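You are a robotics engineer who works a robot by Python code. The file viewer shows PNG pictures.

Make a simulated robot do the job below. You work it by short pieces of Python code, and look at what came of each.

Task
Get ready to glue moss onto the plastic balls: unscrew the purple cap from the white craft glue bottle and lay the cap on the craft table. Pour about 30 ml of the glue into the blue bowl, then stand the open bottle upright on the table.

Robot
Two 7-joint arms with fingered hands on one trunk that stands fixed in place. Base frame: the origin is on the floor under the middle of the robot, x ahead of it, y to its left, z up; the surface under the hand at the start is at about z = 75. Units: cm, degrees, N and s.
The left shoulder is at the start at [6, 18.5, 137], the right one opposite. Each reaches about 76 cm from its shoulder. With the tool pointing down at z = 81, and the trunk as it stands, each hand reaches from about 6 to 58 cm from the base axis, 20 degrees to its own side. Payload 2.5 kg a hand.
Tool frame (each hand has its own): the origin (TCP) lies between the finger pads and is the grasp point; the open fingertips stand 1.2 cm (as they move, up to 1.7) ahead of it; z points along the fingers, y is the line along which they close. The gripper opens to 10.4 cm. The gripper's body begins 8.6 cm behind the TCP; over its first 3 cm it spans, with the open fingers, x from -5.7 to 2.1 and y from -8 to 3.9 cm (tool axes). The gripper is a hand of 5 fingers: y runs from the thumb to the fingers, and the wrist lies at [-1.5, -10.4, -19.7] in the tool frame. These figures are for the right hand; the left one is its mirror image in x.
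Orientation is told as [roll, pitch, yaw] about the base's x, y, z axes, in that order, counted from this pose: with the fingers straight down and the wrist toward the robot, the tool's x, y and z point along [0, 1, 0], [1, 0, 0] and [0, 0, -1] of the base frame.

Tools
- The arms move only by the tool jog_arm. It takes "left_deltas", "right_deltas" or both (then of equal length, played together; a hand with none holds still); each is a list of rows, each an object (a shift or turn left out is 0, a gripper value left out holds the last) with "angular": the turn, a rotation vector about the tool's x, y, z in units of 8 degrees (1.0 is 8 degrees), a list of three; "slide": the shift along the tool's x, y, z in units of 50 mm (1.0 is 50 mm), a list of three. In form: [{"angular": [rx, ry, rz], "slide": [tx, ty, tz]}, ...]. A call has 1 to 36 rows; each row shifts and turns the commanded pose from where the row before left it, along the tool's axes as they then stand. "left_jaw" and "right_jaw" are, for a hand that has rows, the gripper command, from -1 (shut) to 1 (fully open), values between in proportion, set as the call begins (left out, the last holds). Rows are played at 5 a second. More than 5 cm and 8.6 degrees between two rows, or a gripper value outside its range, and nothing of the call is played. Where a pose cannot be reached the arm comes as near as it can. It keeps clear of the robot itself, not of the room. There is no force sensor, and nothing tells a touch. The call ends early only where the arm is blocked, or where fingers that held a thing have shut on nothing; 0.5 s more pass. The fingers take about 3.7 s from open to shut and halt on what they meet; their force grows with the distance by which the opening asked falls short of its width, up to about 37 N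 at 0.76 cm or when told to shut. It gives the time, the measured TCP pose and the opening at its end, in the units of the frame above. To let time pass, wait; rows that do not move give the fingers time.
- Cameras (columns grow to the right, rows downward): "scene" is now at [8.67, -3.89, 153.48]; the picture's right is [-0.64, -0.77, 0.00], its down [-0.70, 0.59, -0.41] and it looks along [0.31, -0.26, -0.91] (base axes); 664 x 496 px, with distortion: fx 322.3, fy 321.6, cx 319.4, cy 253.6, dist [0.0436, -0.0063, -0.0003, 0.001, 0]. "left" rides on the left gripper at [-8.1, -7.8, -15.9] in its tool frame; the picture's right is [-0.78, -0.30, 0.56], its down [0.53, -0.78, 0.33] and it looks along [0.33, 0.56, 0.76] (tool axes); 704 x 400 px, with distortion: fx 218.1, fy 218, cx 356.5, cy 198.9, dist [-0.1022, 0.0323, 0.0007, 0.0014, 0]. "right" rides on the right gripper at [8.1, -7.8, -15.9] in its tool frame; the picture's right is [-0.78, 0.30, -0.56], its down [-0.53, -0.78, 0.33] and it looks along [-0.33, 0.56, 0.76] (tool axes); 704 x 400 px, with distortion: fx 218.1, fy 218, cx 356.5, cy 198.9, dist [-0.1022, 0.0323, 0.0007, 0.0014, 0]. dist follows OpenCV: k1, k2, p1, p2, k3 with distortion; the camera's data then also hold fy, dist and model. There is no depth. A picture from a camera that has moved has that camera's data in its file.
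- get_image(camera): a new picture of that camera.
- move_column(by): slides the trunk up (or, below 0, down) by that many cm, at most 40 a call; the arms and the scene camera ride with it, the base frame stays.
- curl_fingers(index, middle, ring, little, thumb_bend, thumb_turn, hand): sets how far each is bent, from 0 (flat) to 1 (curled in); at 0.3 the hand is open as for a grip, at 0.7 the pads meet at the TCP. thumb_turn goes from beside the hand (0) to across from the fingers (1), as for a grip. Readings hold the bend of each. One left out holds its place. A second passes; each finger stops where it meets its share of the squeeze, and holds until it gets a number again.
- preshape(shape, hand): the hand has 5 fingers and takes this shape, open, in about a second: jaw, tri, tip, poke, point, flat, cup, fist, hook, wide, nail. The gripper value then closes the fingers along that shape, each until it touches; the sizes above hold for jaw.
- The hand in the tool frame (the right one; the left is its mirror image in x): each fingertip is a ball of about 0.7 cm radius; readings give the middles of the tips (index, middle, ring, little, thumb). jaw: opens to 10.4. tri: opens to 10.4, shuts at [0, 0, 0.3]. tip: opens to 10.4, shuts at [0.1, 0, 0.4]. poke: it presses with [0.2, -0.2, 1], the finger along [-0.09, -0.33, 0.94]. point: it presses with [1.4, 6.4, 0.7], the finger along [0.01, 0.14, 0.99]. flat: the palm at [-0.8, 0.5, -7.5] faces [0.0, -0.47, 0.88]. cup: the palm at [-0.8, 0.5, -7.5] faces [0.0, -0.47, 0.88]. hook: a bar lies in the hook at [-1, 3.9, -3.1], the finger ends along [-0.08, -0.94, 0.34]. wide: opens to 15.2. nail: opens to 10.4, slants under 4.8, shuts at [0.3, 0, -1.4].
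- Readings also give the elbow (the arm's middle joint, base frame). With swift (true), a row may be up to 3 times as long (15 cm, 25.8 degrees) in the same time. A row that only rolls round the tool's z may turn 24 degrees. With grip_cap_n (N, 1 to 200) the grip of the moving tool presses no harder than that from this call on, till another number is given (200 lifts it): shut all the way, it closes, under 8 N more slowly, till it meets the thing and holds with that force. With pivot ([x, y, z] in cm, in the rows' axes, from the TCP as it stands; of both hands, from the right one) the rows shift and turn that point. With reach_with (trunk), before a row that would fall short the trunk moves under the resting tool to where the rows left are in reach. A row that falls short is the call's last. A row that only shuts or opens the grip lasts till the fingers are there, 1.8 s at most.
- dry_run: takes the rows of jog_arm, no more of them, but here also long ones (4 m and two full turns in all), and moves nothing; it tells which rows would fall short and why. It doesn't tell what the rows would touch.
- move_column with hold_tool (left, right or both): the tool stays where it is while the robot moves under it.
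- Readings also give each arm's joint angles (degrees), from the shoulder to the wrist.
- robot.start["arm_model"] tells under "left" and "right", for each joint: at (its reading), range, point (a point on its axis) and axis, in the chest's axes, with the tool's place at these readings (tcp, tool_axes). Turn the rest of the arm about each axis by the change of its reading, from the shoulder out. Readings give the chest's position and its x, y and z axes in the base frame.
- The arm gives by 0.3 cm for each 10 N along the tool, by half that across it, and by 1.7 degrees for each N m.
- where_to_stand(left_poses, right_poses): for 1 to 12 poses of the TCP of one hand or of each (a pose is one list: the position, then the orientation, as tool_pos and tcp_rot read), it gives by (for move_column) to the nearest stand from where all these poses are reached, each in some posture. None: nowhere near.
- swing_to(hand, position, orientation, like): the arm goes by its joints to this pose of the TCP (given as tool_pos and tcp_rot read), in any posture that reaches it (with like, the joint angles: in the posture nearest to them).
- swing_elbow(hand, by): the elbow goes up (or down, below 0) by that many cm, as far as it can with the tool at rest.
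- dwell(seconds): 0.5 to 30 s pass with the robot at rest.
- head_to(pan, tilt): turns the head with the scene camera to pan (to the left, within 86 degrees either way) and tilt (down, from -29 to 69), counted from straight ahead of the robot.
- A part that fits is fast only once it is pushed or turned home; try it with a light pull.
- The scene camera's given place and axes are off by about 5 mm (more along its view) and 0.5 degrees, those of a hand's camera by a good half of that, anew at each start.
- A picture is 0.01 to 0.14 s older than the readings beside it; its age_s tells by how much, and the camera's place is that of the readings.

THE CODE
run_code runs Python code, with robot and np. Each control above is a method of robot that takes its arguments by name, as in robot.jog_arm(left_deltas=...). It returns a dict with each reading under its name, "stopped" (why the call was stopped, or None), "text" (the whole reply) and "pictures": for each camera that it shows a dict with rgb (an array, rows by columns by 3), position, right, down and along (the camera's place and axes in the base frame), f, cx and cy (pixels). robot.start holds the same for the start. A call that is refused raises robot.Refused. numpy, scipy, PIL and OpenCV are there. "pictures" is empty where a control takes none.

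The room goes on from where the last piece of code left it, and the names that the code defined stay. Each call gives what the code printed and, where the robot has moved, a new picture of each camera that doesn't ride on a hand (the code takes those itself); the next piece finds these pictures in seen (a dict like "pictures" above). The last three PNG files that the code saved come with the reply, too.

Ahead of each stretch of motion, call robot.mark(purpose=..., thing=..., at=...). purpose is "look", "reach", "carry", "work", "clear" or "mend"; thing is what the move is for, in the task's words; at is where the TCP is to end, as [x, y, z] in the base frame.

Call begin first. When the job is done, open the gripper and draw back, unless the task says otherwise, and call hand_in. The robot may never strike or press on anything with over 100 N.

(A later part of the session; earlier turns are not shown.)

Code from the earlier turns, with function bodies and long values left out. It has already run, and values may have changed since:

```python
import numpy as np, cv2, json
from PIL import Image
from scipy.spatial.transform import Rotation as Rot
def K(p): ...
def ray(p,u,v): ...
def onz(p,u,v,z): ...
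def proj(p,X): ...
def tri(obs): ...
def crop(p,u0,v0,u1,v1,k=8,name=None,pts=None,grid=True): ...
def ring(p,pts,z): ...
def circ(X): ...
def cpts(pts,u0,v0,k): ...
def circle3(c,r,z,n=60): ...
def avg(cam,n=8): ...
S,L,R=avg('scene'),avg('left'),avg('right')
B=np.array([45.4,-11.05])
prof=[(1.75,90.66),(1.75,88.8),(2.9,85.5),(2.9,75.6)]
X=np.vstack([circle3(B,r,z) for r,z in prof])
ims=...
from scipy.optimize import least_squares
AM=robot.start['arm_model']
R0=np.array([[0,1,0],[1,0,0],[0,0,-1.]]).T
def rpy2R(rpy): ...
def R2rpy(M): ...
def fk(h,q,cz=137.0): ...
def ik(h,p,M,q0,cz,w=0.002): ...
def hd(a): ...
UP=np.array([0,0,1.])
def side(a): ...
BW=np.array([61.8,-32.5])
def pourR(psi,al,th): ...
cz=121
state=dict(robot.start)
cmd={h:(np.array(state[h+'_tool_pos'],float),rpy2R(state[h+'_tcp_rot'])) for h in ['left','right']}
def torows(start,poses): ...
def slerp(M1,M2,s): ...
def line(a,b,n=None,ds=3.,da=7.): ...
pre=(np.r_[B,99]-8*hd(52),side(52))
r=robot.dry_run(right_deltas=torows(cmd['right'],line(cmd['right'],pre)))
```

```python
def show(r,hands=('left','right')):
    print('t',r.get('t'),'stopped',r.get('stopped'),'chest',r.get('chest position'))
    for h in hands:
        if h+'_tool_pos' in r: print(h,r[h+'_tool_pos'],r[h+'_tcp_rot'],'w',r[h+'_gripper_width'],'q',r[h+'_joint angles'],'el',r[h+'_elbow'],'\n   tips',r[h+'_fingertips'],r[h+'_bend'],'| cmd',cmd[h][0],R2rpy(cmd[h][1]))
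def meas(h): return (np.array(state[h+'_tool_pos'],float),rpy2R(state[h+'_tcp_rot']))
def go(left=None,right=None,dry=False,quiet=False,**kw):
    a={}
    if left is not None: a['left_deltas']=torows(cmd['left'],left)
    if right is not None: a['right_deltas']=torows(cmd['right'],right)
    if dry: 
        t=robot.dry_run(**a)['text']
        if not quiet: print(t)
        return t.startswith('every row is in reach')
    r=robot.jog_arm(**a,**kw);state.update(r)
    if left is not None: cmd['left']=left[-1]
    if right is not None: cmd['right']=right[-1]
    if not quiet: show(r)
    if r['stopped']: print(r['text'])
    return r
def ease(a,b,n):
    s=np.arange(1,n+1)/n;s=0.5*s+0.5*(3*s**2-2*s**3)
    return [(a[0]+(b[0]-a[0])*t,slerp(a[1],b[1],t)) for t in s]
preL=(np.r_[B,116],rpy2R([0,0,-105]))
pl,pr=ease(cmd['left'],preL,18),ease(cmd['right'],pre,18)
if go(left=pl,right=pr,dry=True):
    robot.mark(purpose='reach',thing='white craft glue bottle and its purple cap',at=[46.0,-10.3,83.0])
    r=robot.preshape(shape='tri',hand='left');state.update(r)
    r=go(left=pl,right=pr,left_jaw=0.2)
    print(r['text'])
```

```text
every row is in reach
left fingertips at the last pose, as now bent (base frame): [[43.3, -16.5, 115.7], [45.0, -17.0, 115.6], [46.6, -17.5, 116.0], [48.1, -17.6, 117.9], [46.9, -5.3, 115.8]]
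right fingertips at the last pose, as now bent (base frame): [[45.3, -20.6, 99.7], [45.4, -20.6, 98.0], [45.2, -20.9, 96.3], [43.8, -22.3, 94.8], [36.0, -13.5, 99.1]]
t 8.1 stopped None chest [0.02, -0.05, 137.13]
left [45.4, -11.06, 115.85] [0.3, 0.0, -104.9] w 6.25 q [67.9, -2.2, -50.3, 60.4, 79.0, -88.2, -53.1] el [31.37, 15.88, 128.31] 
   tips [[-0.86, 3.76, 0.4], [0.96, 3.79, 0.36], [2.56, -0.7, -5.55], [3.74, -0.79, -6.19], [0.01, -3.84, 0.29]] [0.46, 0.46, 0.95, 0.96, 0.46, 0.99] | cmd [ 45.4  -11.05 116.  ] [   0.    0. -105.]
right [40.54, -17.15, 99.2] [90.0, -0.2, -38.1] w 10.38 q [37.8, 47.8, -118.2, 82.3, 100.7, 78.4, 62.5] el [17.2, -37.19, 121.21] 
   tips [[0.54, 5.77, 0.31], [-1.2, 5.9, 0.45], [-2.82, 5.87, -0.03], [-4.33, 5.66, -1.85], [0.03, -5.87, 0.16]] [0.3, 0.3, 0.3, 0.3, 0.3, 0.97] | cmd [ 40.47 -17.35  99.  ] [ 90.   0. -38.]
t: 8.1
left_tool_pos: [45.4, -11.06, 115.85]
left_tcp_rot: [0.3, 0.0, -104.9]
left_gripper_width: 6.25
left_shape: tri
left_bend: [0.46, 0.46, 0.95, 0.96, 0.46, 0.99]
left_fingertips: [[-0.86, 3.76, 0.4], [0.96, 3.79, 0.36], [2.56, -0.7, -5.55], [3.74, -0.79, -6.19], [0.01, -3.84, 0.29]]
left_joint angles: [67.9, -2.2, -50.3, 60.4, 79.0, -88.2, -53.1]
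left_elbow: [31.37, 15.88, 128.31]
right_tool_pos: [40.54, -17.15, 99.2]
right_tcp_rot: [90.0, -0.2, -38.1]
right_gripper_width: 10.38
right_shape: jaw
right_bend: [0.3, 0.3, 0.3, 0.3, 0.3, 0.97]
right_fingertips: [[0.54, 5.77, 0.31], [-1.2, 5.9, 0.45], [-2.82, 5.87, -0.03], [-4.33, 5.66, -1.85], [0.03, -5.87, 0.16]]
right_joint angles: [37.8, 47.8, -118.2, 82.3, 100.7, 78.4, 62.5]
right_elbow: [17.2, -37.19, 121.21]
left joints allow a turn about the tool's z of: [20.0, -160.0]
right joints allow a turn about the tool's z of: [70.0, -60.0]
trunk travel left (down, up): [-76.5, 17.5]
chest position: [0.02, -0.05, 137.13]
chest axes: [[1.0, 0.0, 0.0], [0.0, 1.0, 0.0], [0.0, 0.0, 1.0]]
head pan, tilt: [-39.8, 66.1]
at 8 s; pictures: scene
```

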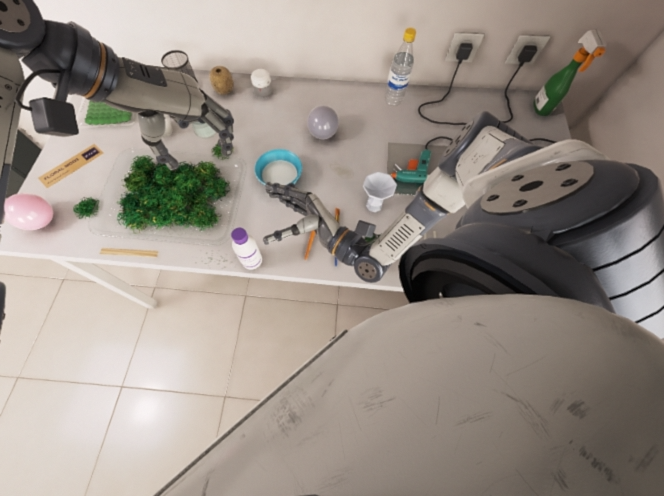

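```python
L1,R1=avg('left',4),avg('right',4)
robot.mark(purpose='reach',thing='white craft glue bottle',at=[46.0,-10.3,83.0])
r=robot.move_column(by=-16);state.update(r)
for h in cmd: cmd[h]=(cmd[h][0]+[0,0,-16],cmd[h][1])
show(r)
S2,L2,R2=avg('scene',4),avg('left',4),avg('right',4)
prof=[(1.6,90.6),(1.6,88.7),(2.65,85.5),(2.65,75.4)]
X=np.vstack([circle3(B,r,z,30) for r,z in prof])
def full(p,name,pts=None): return crop(p,0,0,p['rgb'].shape[1],p['rgb'].shape[0],2,name,pts)
def around(p,P,h=40,k=6,name=None,X=None):
    u,v=proj(p,P)[0].round().astype(int);H,W=p['rgb'].shape[:2]
    u=int(np.clip(u,h,W-h));v=int(np.clip(v,h,H-h))
    return crop(p,u-h,v-h,u+h,v+h,k,name,None if X is None else proj(p,X))
full(L2,'a.png',proj(L2,X));full(R2,'b.png',proj(R2,X))
C=np.r_[B,88]
Image.fromarray(np.vstack([np.hstack([around(p,C,40,6,X=X) for p in [L1,R1,S2]]),np.hstack([around(p,C,40,6,X=X) for p in [L2,R2,S]])])).save('c.png')
```

```text
t 10.6 stopped None chest [-0.02, 0.02, 120.99]
left [45.35, -11.02, 99.98] [0.3, 0.0, -104.8] w 6.25 q [67.9, -2.2, -50.0, 60.6, 78.8, -88.4, -52.9] el [31.27, 16.08, 112.21] 
   tips [[-0.86, 3.76, 0.4], [0.96, 3.79, 0.36], [2.56, -0.7, -5.55], [3.74, -0.79, -6.19], [0.01, -3.84, 0.29]] [0.46, 0.46, 0.95, 0.96, 0.46, 0.99] | cmd [ 45.4  -11.05 100.  ] [   0.    0. -105.]
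right [40.52, -17.17, 83.08] [89.7, -0.3, -38.1] w 10.38 q [38.7, 47.8, -119.5, 82.7, 101.3, 78.8, 62.4] el [17.37, -37.16, 105.43] 
   tips [[0.54, 5.77, 0.31], [-1.2, 5.9, 0.45], [-2.82, 5.87, -0.03], [-4.33, 5.66, -1.85], [0.03, -5.87, 0.16]] [0.3, 0.3, 0.3, 0.3, 0.3, 0.97] | cmd [ 40.47 -17.35  83.  ] [ 90.   0. -38.]
at 11 s; pictures: scene, a.png, b.png, c.png
```

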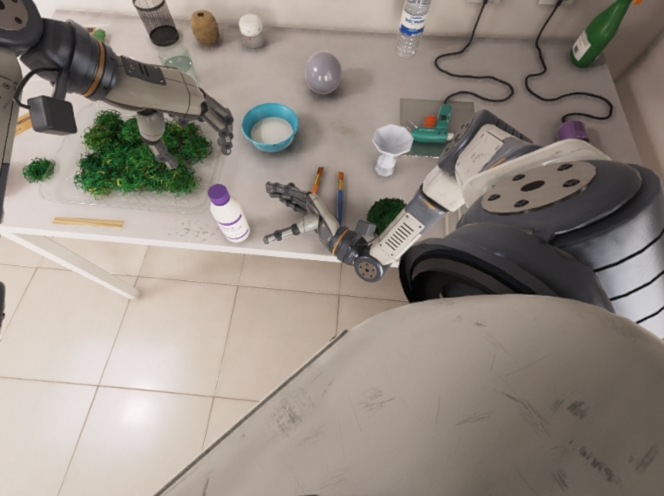

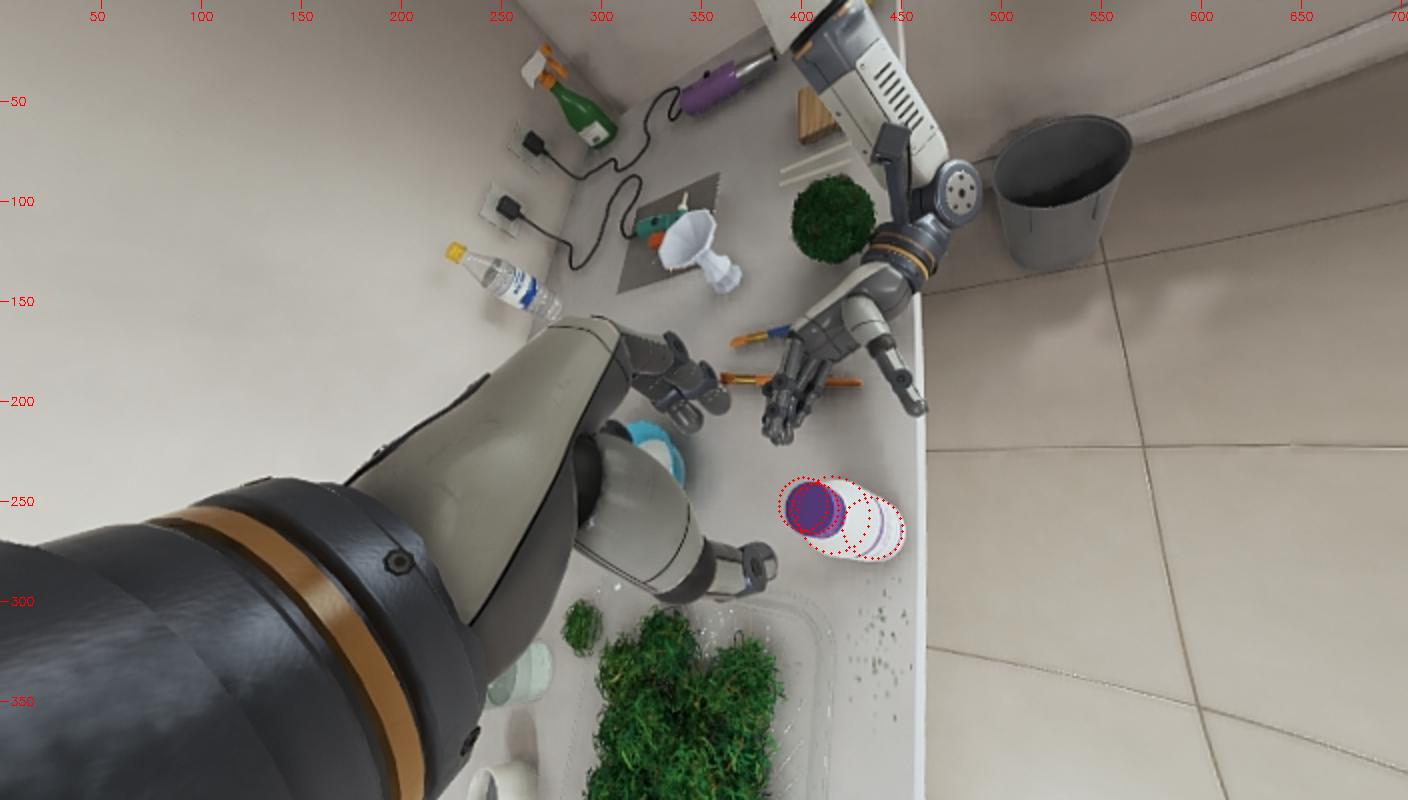

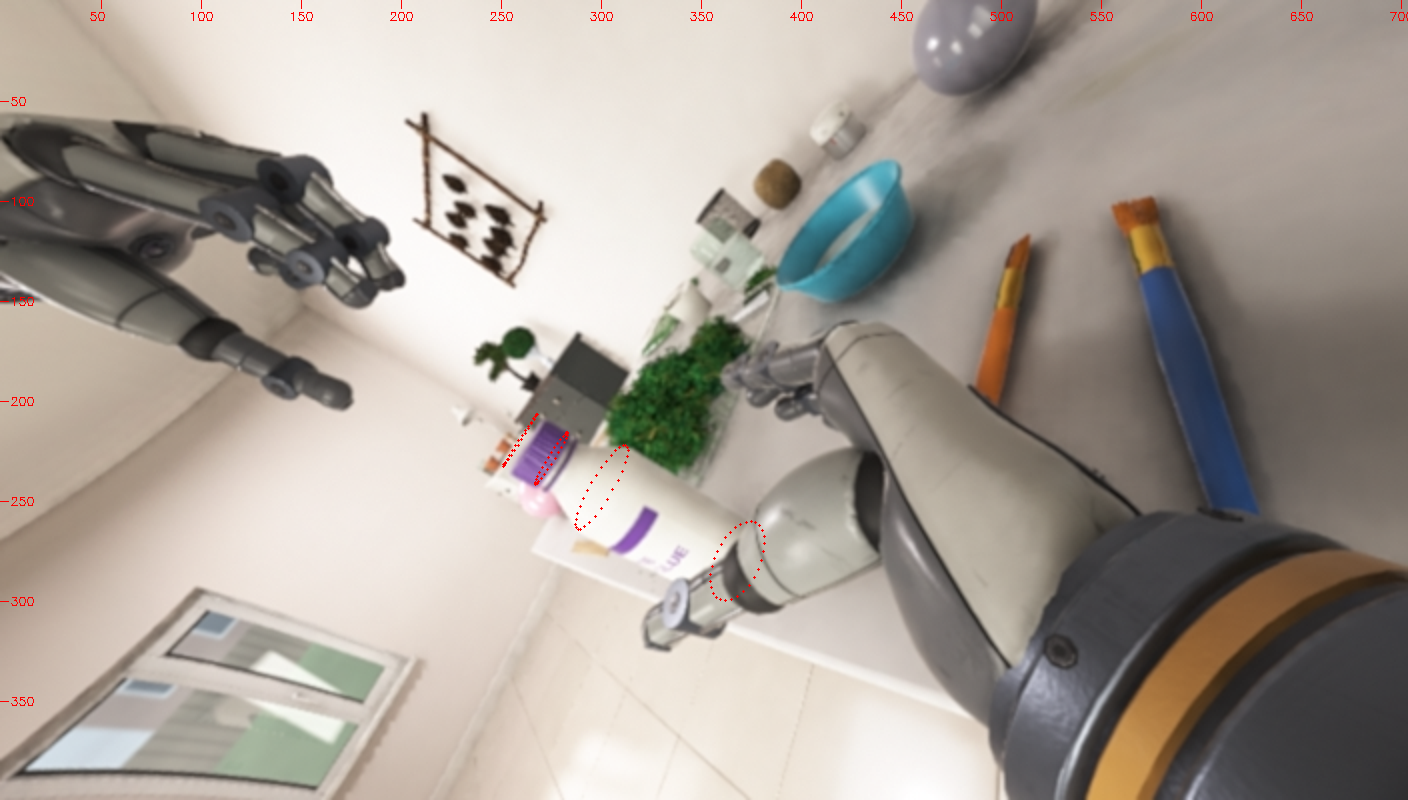

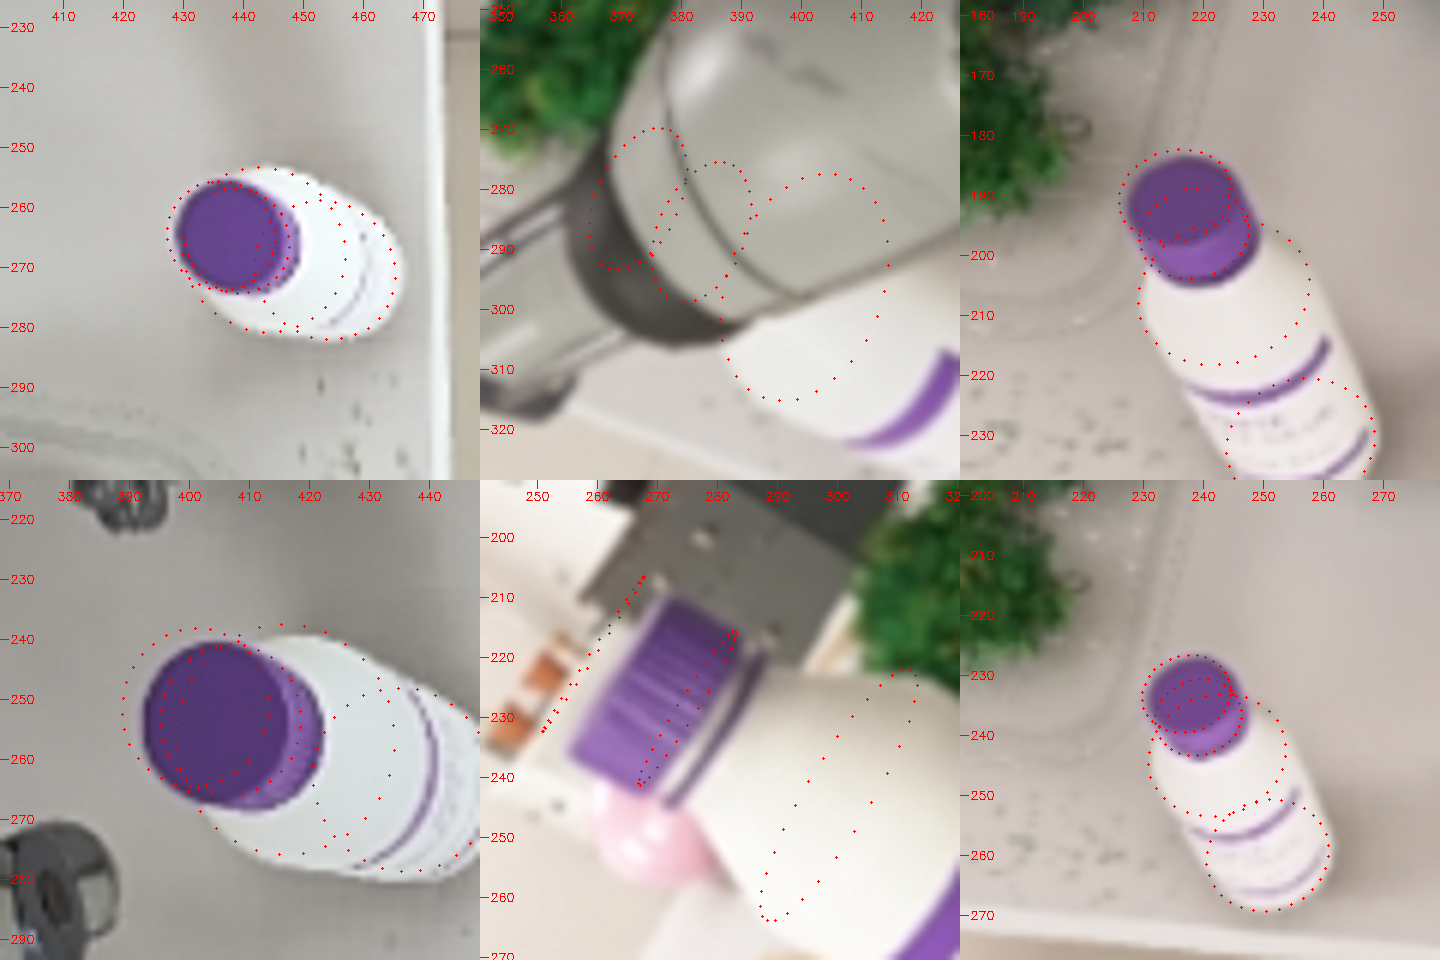

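```python
obs=[(L2,404.2,253.7),(R2,263.7,222.7),(L1,437.3,264.5),(S2,216.7,190.6),(L,552.3,257.8),(R,157.2,94),(S,238.3,233.3)]
print(tri(obs));print(tri(obs[:2]));print(tri(obs[:3]+obs[4:6]))
def tipsW(h):
    p,M=meas(h);return p+np.array(state[h+'_fingertips'])@M.T
T=np.vstack([tipsW('left'),tipsW('right')])
def balls(p,T,r=.7):
    out=[]
    for t in T:
        d=t-p['position'];d/=np.linalg.norm(d);a=np.cross(d,[.3,.2,1]);a/=np.linalg.norm(a);b=np.cross(d,a)
        out+=[t+r*(np.cos(x)*a+np.sin(x)*b) for x in np.linspace(0,6.28,20)]
    return proj(p,out)
crop(L2,320,170,480,300,7,'a.png',balls(L2,T))
crop(R2,140,110,420,340,4,'b.png',balls(R2,T))
crop(S2,145,125,295,255,7,'c.png',balls(S2,T))
```

```text
(array([ 45.44, -10.99,  90.21]), [0.32168091697572154, 0.19294522127631486, 0.15477762474065146, 0.23010935897595558, 0.2508262791883087, 0.3999801023007653, 0.2556669353160747])
(array([ 45.45, -10.82,  89.98]), [0.08555144487103965, 0.0855514448710427])
(array([ 45.46, -10.88,  90.19]), [0.22301055974145667, 0.1708462518957285, 0.2277741770926332, 0.31403740071713815, 0.31782877705061485])
at 11 s; pictures: a.png, b.png, c.png
```

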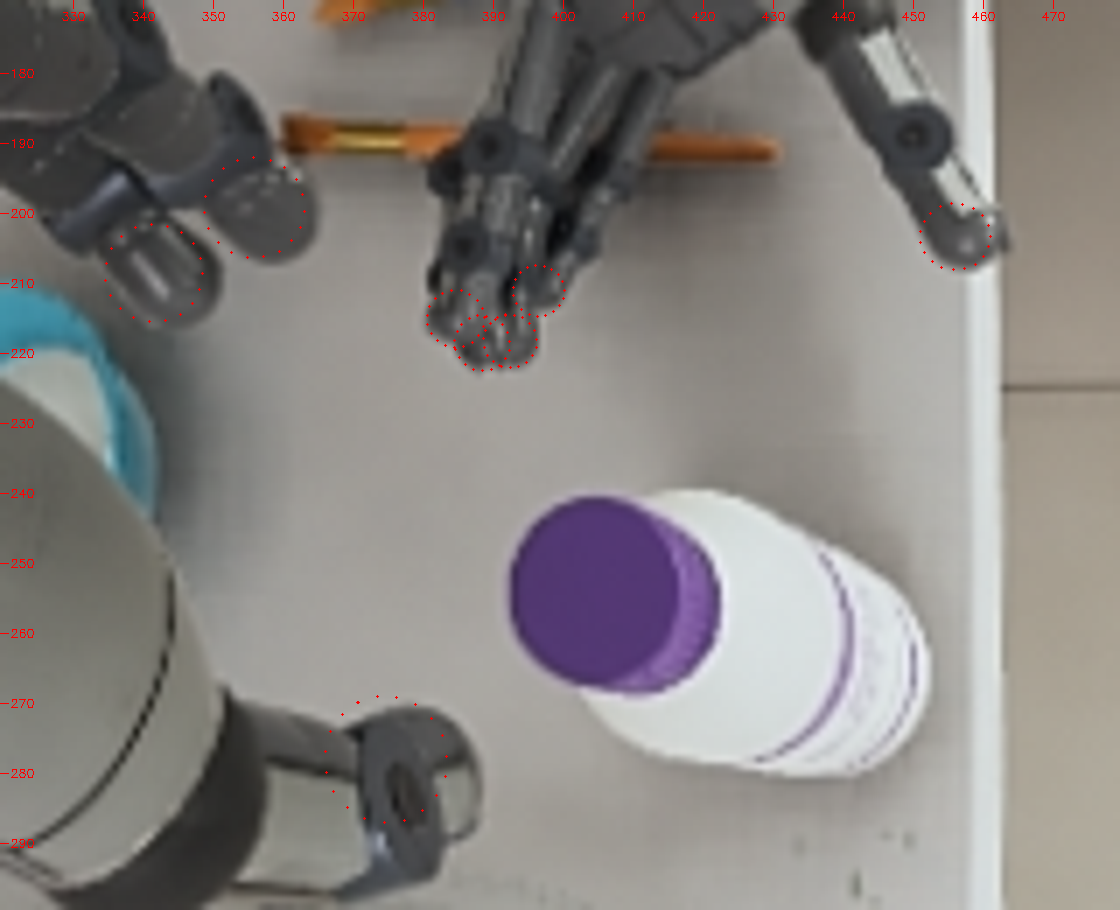

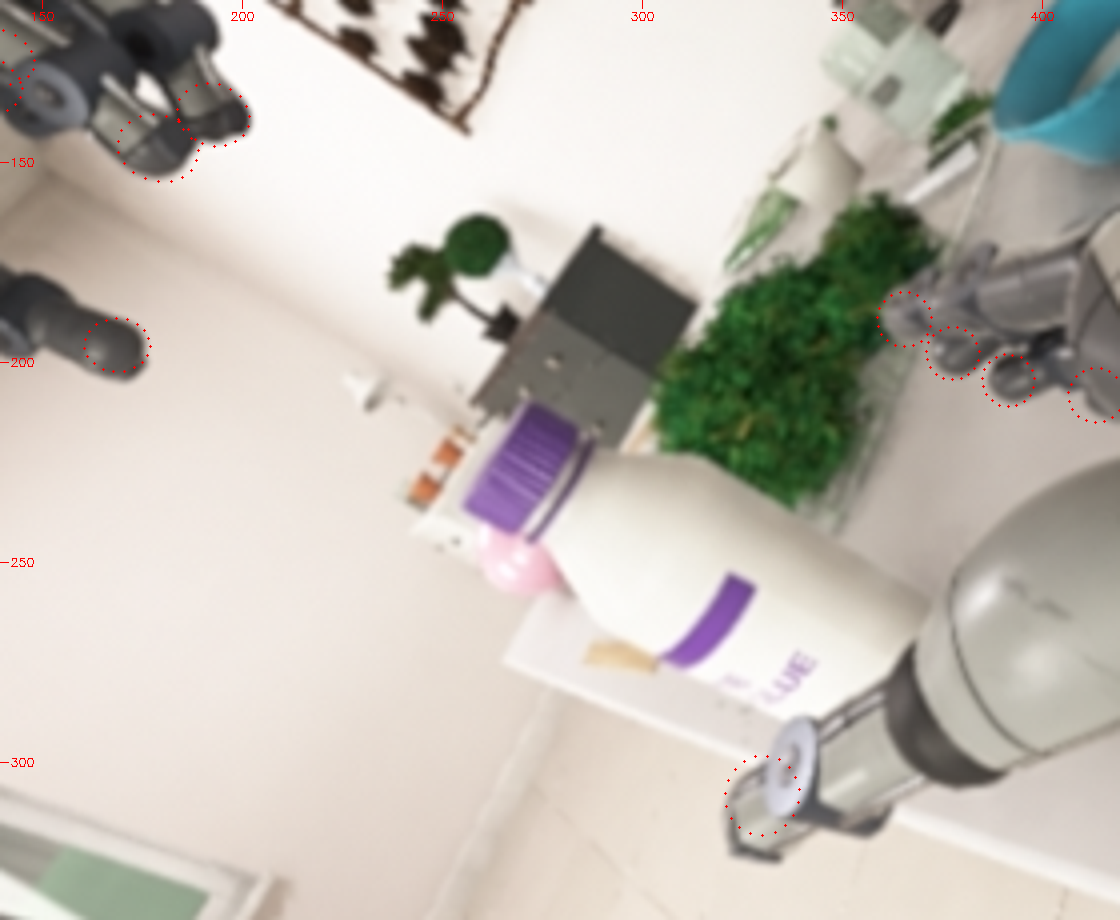

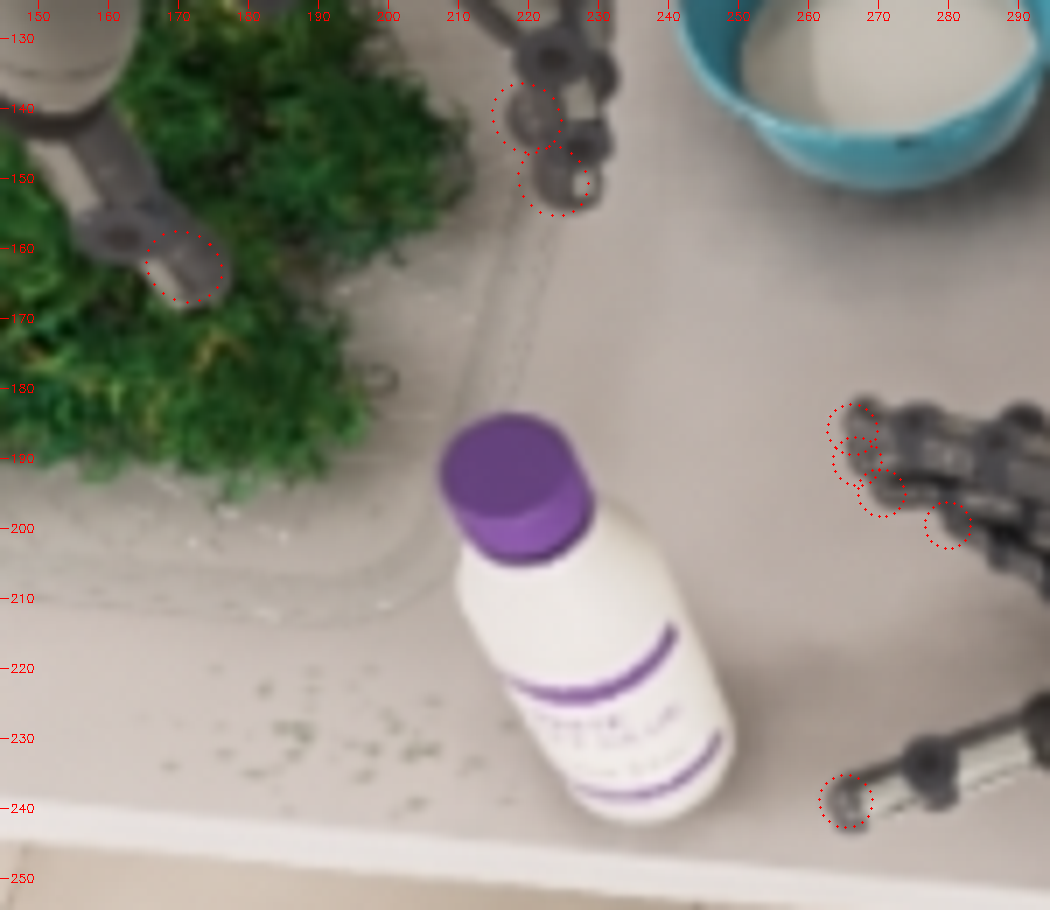

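```python
B=np.array([45.43,-10.92])
gR=(np.r_[B,82.8]+0.3*hd(52)+[0,-0.08,0],side(52))
robot.mark(purpose='reach',thing='white craft glue bottle',at=gR[0].tolist())
go(right=ease(cmd['right'],gR,7),right_jaw=0.45)
go(right=[gR],right_jaw=-1)
S3,L3,R3=avg('scene',4),avg('left',4),avg('right',4)
prof=[(1.55,90.05),(1.55,88.5),(2.65,85.5),(2.65,75.4)]
X=np.vstack([circle3(B,r,z,30) for r,z in prof])
around(L3,np.r_[B,85],60,7,'a.png',X);around(R3,np.r_[B,84],110,4,'b.png',X);around(S3,np.r_[B,84],60,7,'c.png',X)
```

```text
t 12.5 stopped None chest [0.02, -0.03, 121.02]
left [45.36, -11.01, 99.93] [0.2, 0.0, -104.8] w 6.25 q [67.8, -2.2, -50.1, 60.6, 78.8, -88.3, -52.9] el [31.27, 16.08, 112.21] 
   tips [[-0.86, 3.76, 0.4], [0.96, 3.79, 0.36], [2.56, -0.7, -5.55], [3.74, -0.79, -6.19], [0.01, -3.84, 0.29]] [0.46, 0.46, 0.95, 0.96, 0.46, 0.99] | cmd [ 45.4  -11.05 100.  ] [   0.    0. -105.]
right [45.62, -10.62, 82.97] [89.9, -0.2, -38.1] w 7.39 q [41.2, 36.6, -115.5, 76.9, 108.2, 73.1, 57.4] el [20.19, -32.89, 103.38] 
   tips [[0.61, 4.46, 0.42], [-1.11, 4.43, 0.46], [-2.7, 4.48, -0.02], [-4.28, 4.6, -1.38], [0.04, -4.67, 0.21]] [0.41, 0.41, 0.41, 0.42, 0.42, 0.99] | cmd [ 45.61 -10.76  82.8 ] [ 90.   0. -38.]
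t 14.4 stopped None chest [0.02, -0.03, 121.01]
left [45.45, -10.82, 99.96] [0.2, 0.0, -104.8] w 6.25 q [67.8, -2.2, -50.1, 60.6, 78.8, -88.3, -53.0] el [31.27, 16.08, 112.21] 
   tips [[-0.86, 3.76, 0.4], [0.96, 3.79, 0.36], [2.56, -0.7, -5.55], [3.74, -0.79, -6.19], [0.01, -3.84, 0.29]] [0.46, 0.46, 0.95, 0.96, 0.46, 0.99] | cmd [ 45.4  -11.05 100.  ] [   0.    0. -105.]
right [45.65, -10.64, 82.99] [90.0, -0.3, -38.1] w 4.05 q [41.3, 36.6, -115.5, 76.9, 108.2, 73.1, 57.2] el [20.36, -33.36, 103.42] 
   tips [[0.49, 3.05, 0.39], [-1.14, 2.99, 0.38], [-2.83, 3.01, 0.01], [-4.21, 2.83, -1.24], [0.18, -2.95, 0.34]] [0.52, 0.53, 0.53, 0.56, 0.55, 1.0] | cmd [ 45.61 -10.76  82.8 ] [ 90.   0. -38.]
at 14 s; pictures: scene, a.png, b.png, c.png
```

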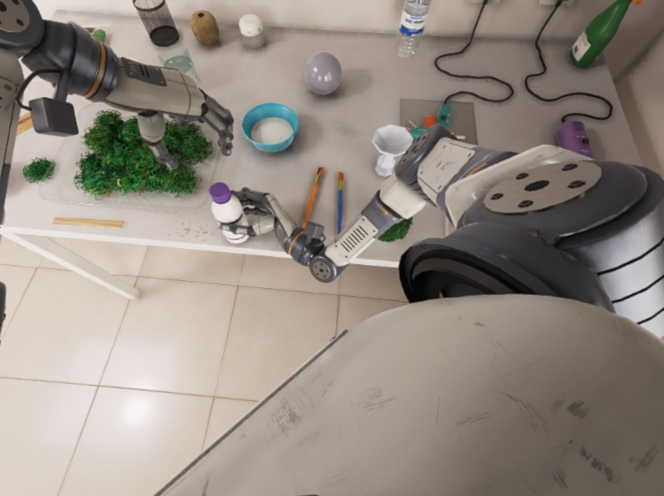

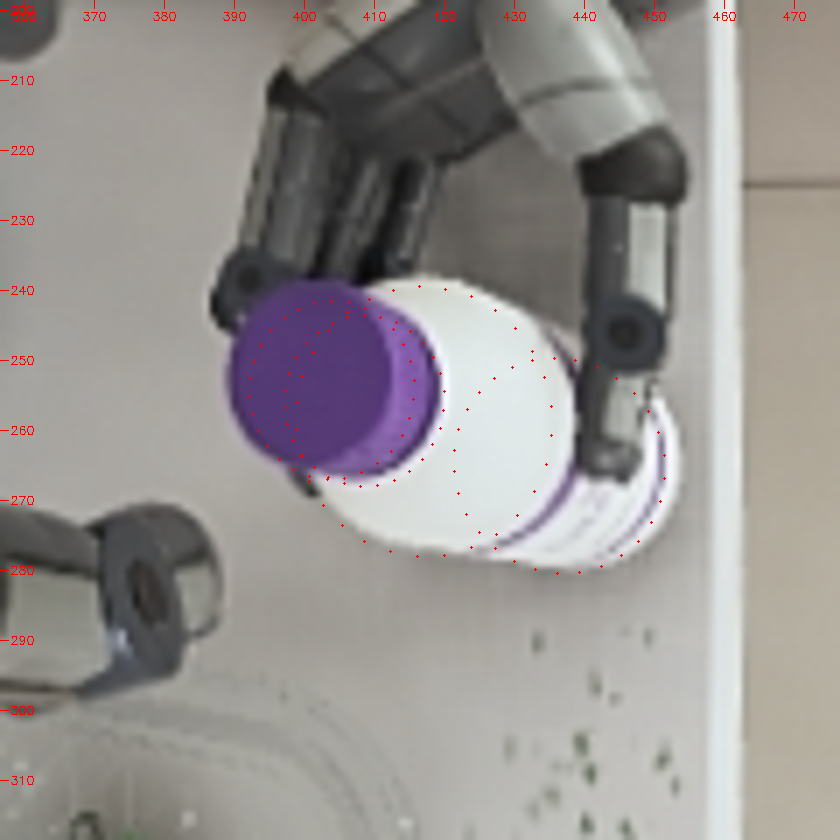

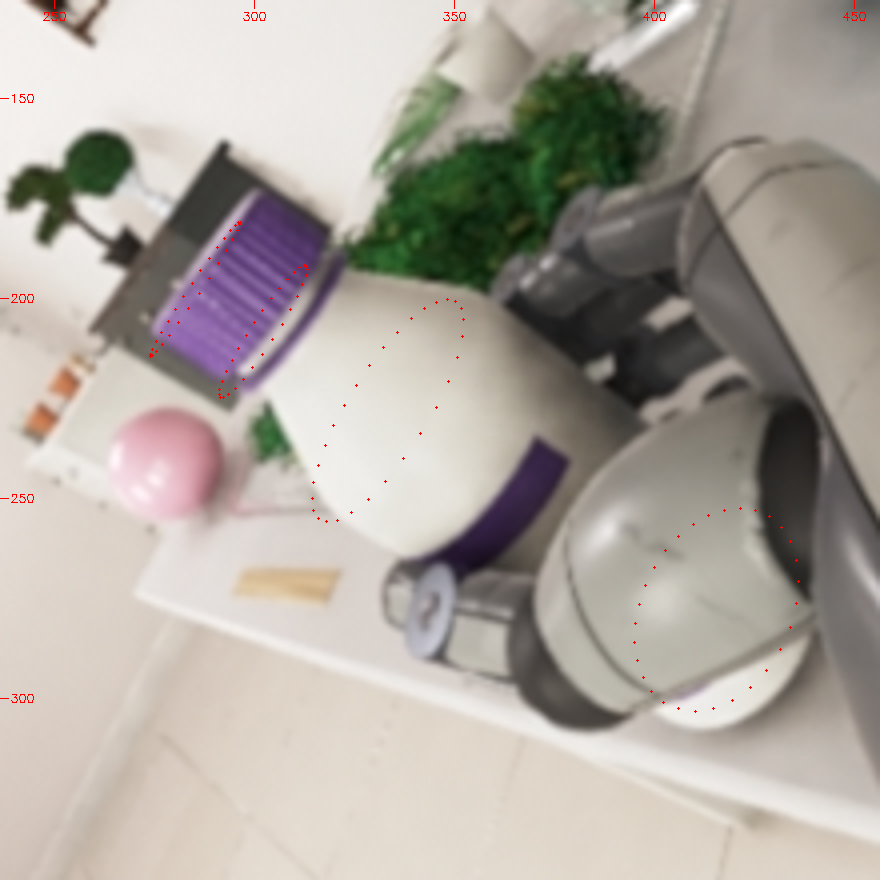

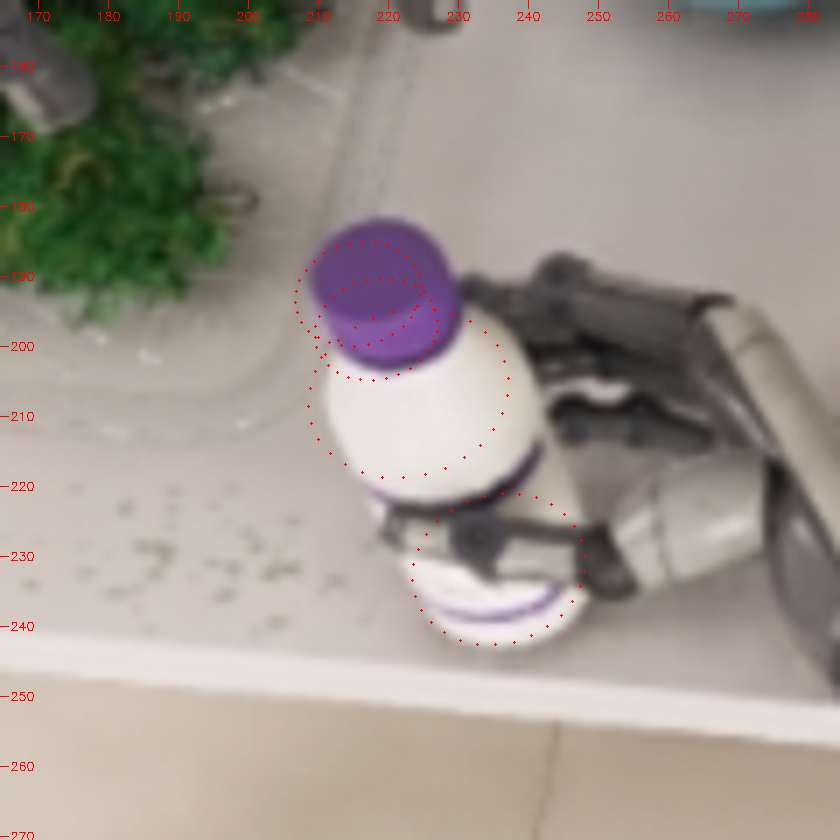

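```python
print(tri([(L2,401.0,251.8),(R3,287.3,190.3),(S2,218.4,189.0)]))
print(tri([(L3,401.0,251.8),(R3,287.3,190.3),(S3,218.4,189.0)]))
print(onz(L2,401,251.8,90.05)-onz(L2,404.2,253.7,90.05),onz(S2,218.4,189,90.05)-onz(S2,216.7,190.6,90.05))
Cc=np.array([45.55,-11.33])
gL=(np.r_[Cc,89.65],rpy2R([0,0,-105]))
path=line(cmd['left'],gL,4)+[(gL[0],rpy2R([0,0,g])) for g in np.arange(-95,56,10)]
go(left=path,dry=True)
```

```text
(array([ 45.56, -11.42,  90.16]), [0.2697588648188696, 0.07608970622168712, 0.21916222301152372])
(array([ 45.52, -11.48,  90.21]), [0.18241362248699053, 0.019102821180992345, 0.17358389479753197])
[ 0.17 -0.46  0.  ] [ 0.1  -0.41  0.  ]
left hand would fall short: row 20 (row 20: joint 2 at its end (1 is at the shoulder); short by 0.0 cm and 8.0 degrees; the last pose is in reach with the trunk moved by -15.0 cm; with reach_with the robot looks for a place from which the rows are in reach)
left fingertips at the last pose, as now bent (base frame): [[48.5, -8.7, 89.1], [47.0, -7.7, 89.1], [43.1, -10.4, 95.0], [42.1, -9.8, 95.7], [43.4, -14.5, 89.2]]
at 14 s; pictures: scene
```

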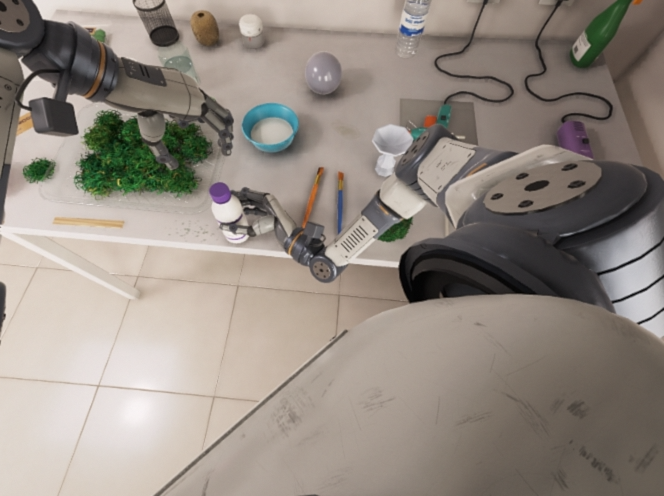

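```python
ax=np.array([0.17,-0.5,15.]);ax/=np.linalg.norm(ax)
Tt=Rot.from_rotvec(np.cross(UP,ax)).as_matrix()
capP=np.array([45.55,-11.40,89.7])
def capPose(g,dz=0): return (capP+ax*dz,Tt@rpy2R([0,0,g]))
robot.mark(purpose='reach',thing='purple cap',at=capP.tolist())
go(left=ease(cmd['left'],capPose(-110),8),left_jaw=-0.05)
S4,L4,R4=avg('scene',3),avg('left',3),avg('right',3)
T=tipsW('left')[[0,1,4]];print(T)
X=np.vstack([circle3(capP,1.55,z,30) for z in (90.1,88.55)])
Image.fromarray(np.hstack([around(L4,capP,60,5,None,np.vstack([X,T])),around(R4,capP,60,5,None,np.vstack([X,T])),around(S4,capP,30,10,None,np.vstack([X,T]))])).save('a.png')
```

```text
t 16.3 stopped None chest [0.02, -0.03, 121.02]
left [45.63, -11.34, 89.71] [-0.8, 1.6, -109.7] w 4.86 q [68.8, -4.1, -72.6, 43.9, 95.3, -73.7, -69.8] el [31.02, 14.56, 111.71] 
   tips [[-0.89, 3.18, 0.45], [0.78, 3.21, 0.35], [2.56, -0.7, -5.55], [3.61, -0.79, -6.18], [0.01, -3.3, 0.26]] [0.51, 0.51, 0.95, 0.96, 0.53, 1.0] | cmd [ 45.55 -11.4   89.7 ] [  -1.26    1.57 -110.02]
right [45.64, -10.63, 83.01] [89.9, 0.0, -38.1] w 3.89 q [41.3, 36.7, -115.5, 77.2, 108.4, 72.9, 57.3] el [20.1, -33.01, 103.29] 
   tips [[0.49, 3.05, 0.39], [-1.14, 2.99, 0.38], [-2.83, 3.01, 0.01], [-4.31, 2.7, -1.22], [0.15, -2.87, 0.3]] [0.53, 0.53, 0.53, 0.56, 0.55, 1.0] | cmd [ 45.61 -10.76  82.8 ] [ 90.   0. -38.]
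[[ 43.72 -14.02  89.18]
 [ 45.28 -14.61  89.26]
 [ 46.75  -8.23  89.54]]
at 16 s; pictures: scene, a.png
```

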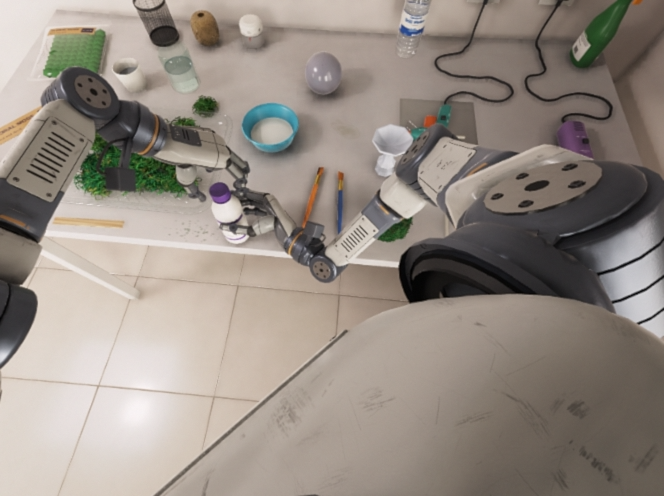

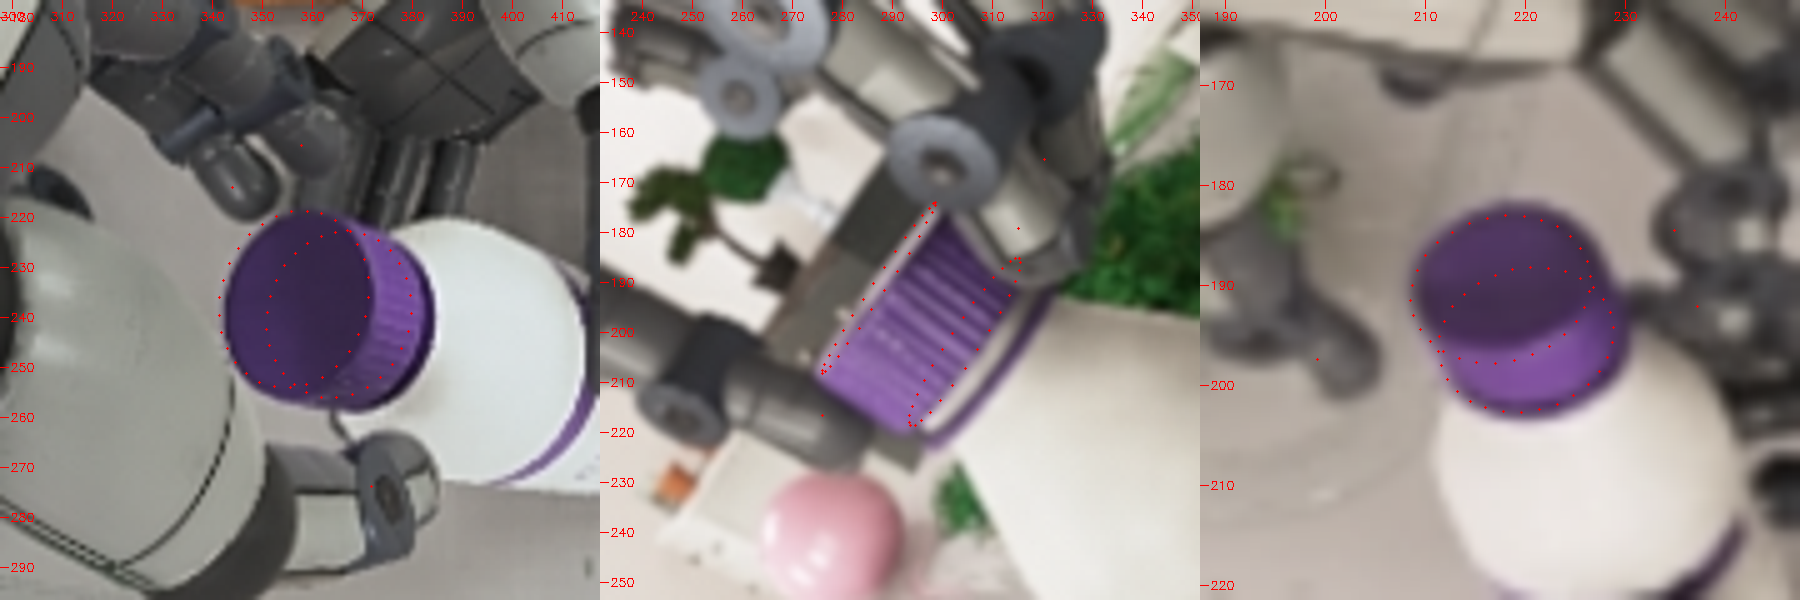

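```python
robot.mark(purpose='work',thing='purple cap',at=capP.tolist())
go(left=[capPose(-110)],left_jaw=-1)
S5,L5,R5=avg('scene',2),avg('left',2),avg('right',2)
pitch=0.3/360
go(left=[capPose(g,(g+110)*pitch) for g in [-106,-100,-92,-84,-76,-70]])
S6,L6,R6=avg('scene',2),avg('left',2),avg('right',2)
def trio(S_,L_,R_): return np.hstack([crop(L_,310,180,430,300,5),crop(R_,250,140,400,290,4),crop(S_,185,170,260,245,8)])
Image.fromarray(np.vstack([trio(S5,L5,R5),trio(S6,L6,R6)])).save('a.png')
```

```text
t 18.0 stopped None chest [0.0, -0.02, 121.02]
left [45.66, -11.26, 89.74] [-0.7, 1.5, -109.6] w 2.2 q [68.8, -4.2, -72.5, 43.7, 95.2, -73.6, -69.9] el [31.03, 14.54, 111.94] 
   tips [[-1.08, 1.68, 0.28], [0.64, 1.95, 0.19], [2.52, -0.66, -5.99], [3.59, -0.86, -6.57], [-0.21, -2.0, 0.33]] [0.62, 0.61, 0.98, 0.99, 0.59, 1.0] | cmd [ 45.55 -11.4   89.7 ] [  -1.26    1.57 -110.02]
right [45.68, -10.64, 83.05] [89.8, 0.1, -38.3] w 3.86 q [41.4, 36.8, -115.4, 77.4, 108.5, 72.9, 57.3] el [20.1, -33.01, 103.29] 
   tips [[0.49, 3.05, 0.39], [-1.16, 2.97, 0.38], [-2.83, 3.01, 0.01], [-4.32, 2.8, -1.16], [0.0, -3.0, 0.34]] [0.53, 0.53, 0.53, 0.56, 0.55, 1.0] | cmd [ 45.61 -10.76  82.8 ] [ 90.   0. -38.]
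t 19.7 stopped None chest [0.0, -0.02, 121.06]
left [45.46, -11.45, 89.65] [-0.1, 1.5, -70.7] w 1.93 q [69.3, 10.1, -84.5, 76.4, 73.5, -51.6, -6.1] el [31.13, 21.5, 111.84] 
   tips [[-0.83, 1.53, 0.41], [1.21, 2.08, 0.36], [2.45, -0.45, -6.58], [3.67, -0.59, -7.09], [1.03, -1.92, 0.1]] [0.64, 0.61, 1.0, 1.0, 0.59, 1.0] | cmd [ 45.55 -11.4   89.73] [  0.04   2.02 -70.  ]
right [45.77, -10.57, 83.11] [89.8, 0.3, -37.4] w 3.77 q [41.7, 36.9, -115.7, 77.2, 108.0, 72.2, 57.9] el [20.4, -33.22, 103.54] 
   tips [[0.51, 2.79, 0.42], [-1.2, 2.87, 0.37], [-2.74, 2.86, 0.1], [-4.32, 2.8, -1.16], [-0.12, -2.83, 0.2]] [0.53, 0.53, 0.53, 0.56, 0.57, 1.0] | cmd [ 45.61 -10.76  82.8 ] [ 90.   0. -38.]
at 20 s; pictures: scene, a.png
```

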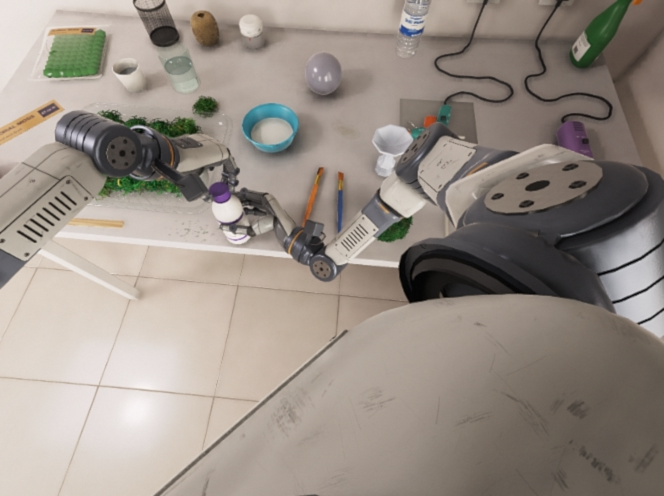

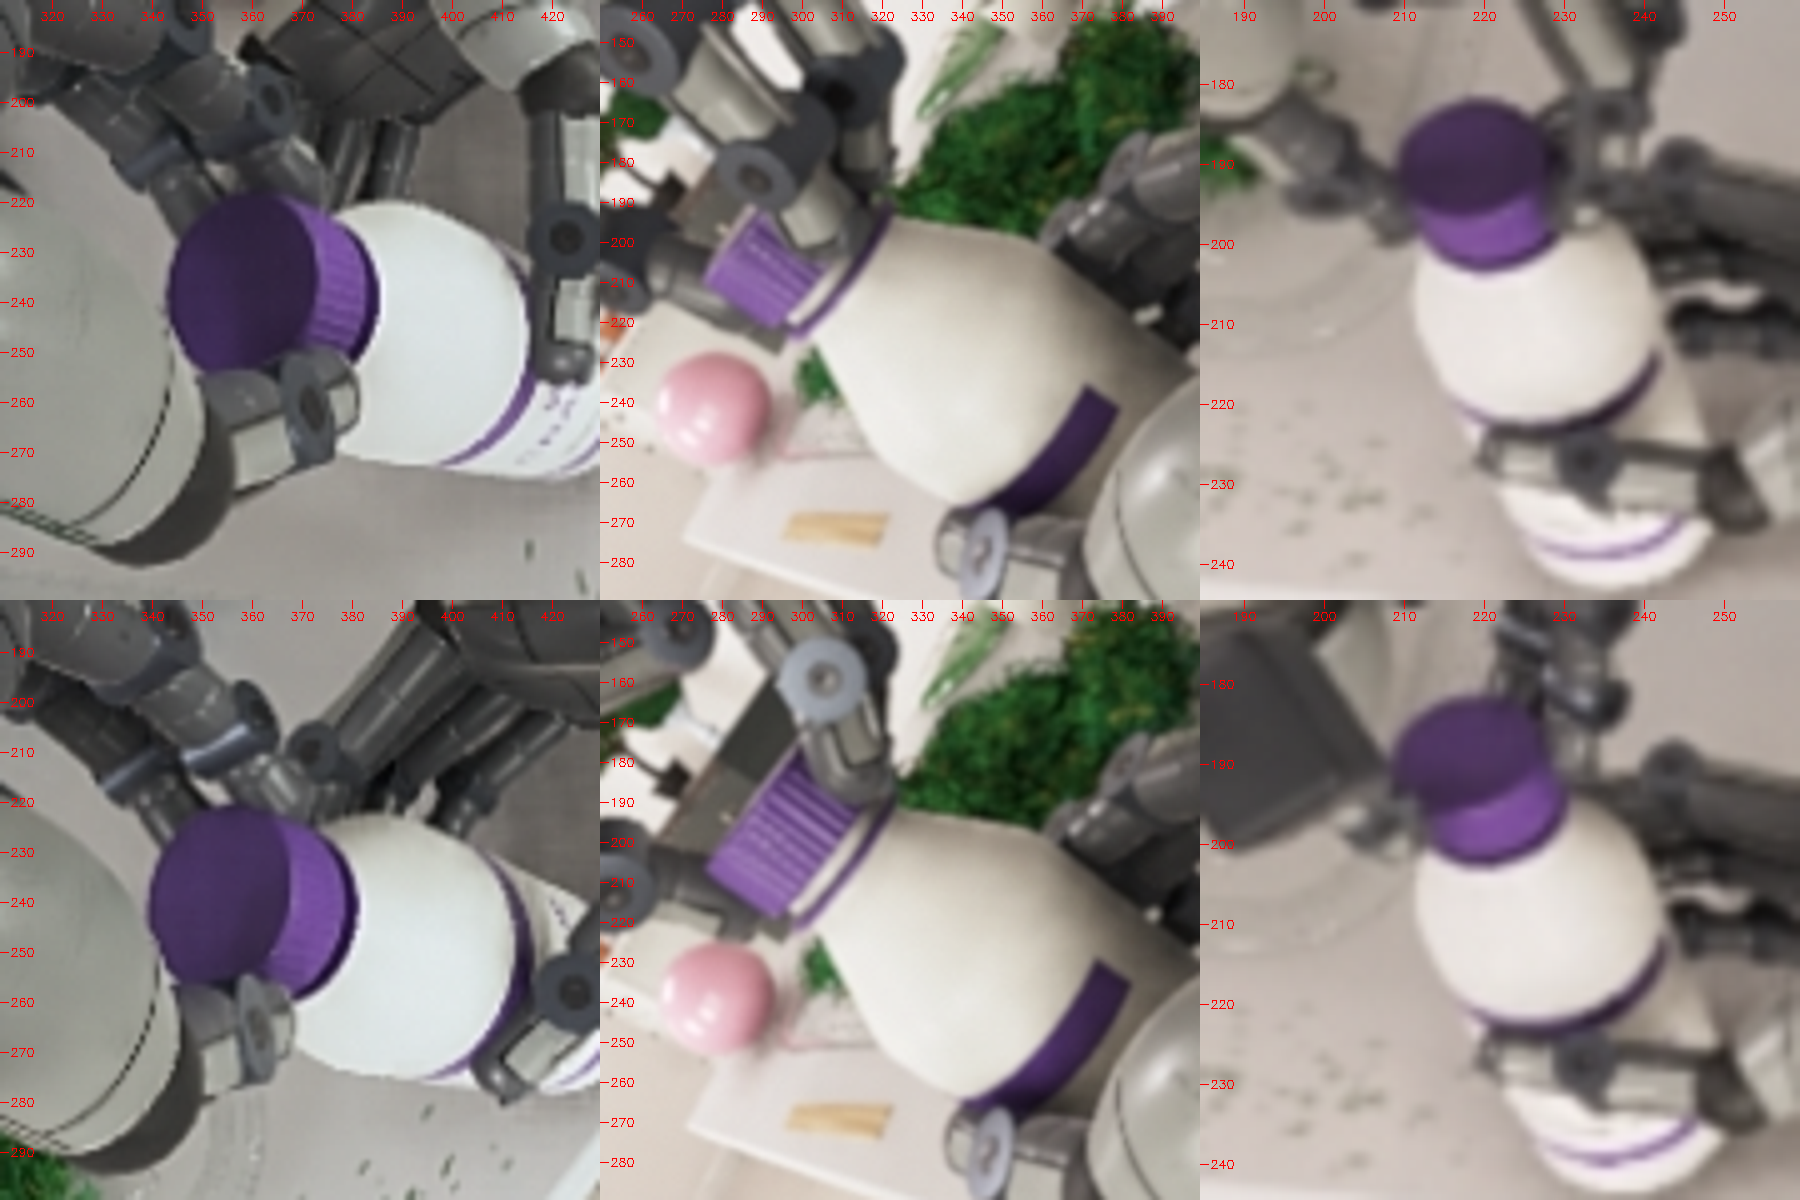

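```python
go(left=[capPose(g,(g+110)*pitch) for g in [-64,-57,-50,-45]])
S7,L7,R7=avg('scene',2),avg('left',2),avg('right',2)
Image.fromarray(np.vstack([trio(S6,L6,R6),trio(S7,L7,R7)])).save('a.png')
```

```text
t 21.0 stopped None chest [0.03, -0.03, 121.06]
left [45.35, -11.61, 89.71] [0.1, 1.1, -46.0] w 1.86 q [67.7, 9.9, -85.6, 85.7, 48.3, -58.0, 35.1] el [31.09, 21.08, 110.94] 
   tips [[-1.11, 1.98, 0.39], [1.27, 1.53, 0.28], [2.45, -0.45, -6.58], [3.67, -0.59, -7.09], [-0.19, -1.96, 0.14]] [0.6, 0.64, 1.0, 1.0, 0.59, 1.0] | cmd [ 45.55 -11.4   89.75] [  0.89   1.81 -44.99]
right [45.69, -10.33, 82.95] [89.7, 0.4, -37.0] w 3.2 q [41.6, 36.6, -115.8, 76.9, 107.8, 72.0, 58.1] el [20.59, -33.22, 103.59] 
   tips [[0.56, 2.17, 0.21], [-1.11, 1.43, 0.03], [-2.7, 1.99, -0.16], [-4.32, 2.8, -1.16], [-0.48, -1.5, -0.04]] [0.6, 0.66, 0.61, 0.56, 0.57, 1.0] | cmd [ 45.61 -10.76  82.8 ] [ 90.   0. -38.]
at 21 s; pictures: scene, a.png
```

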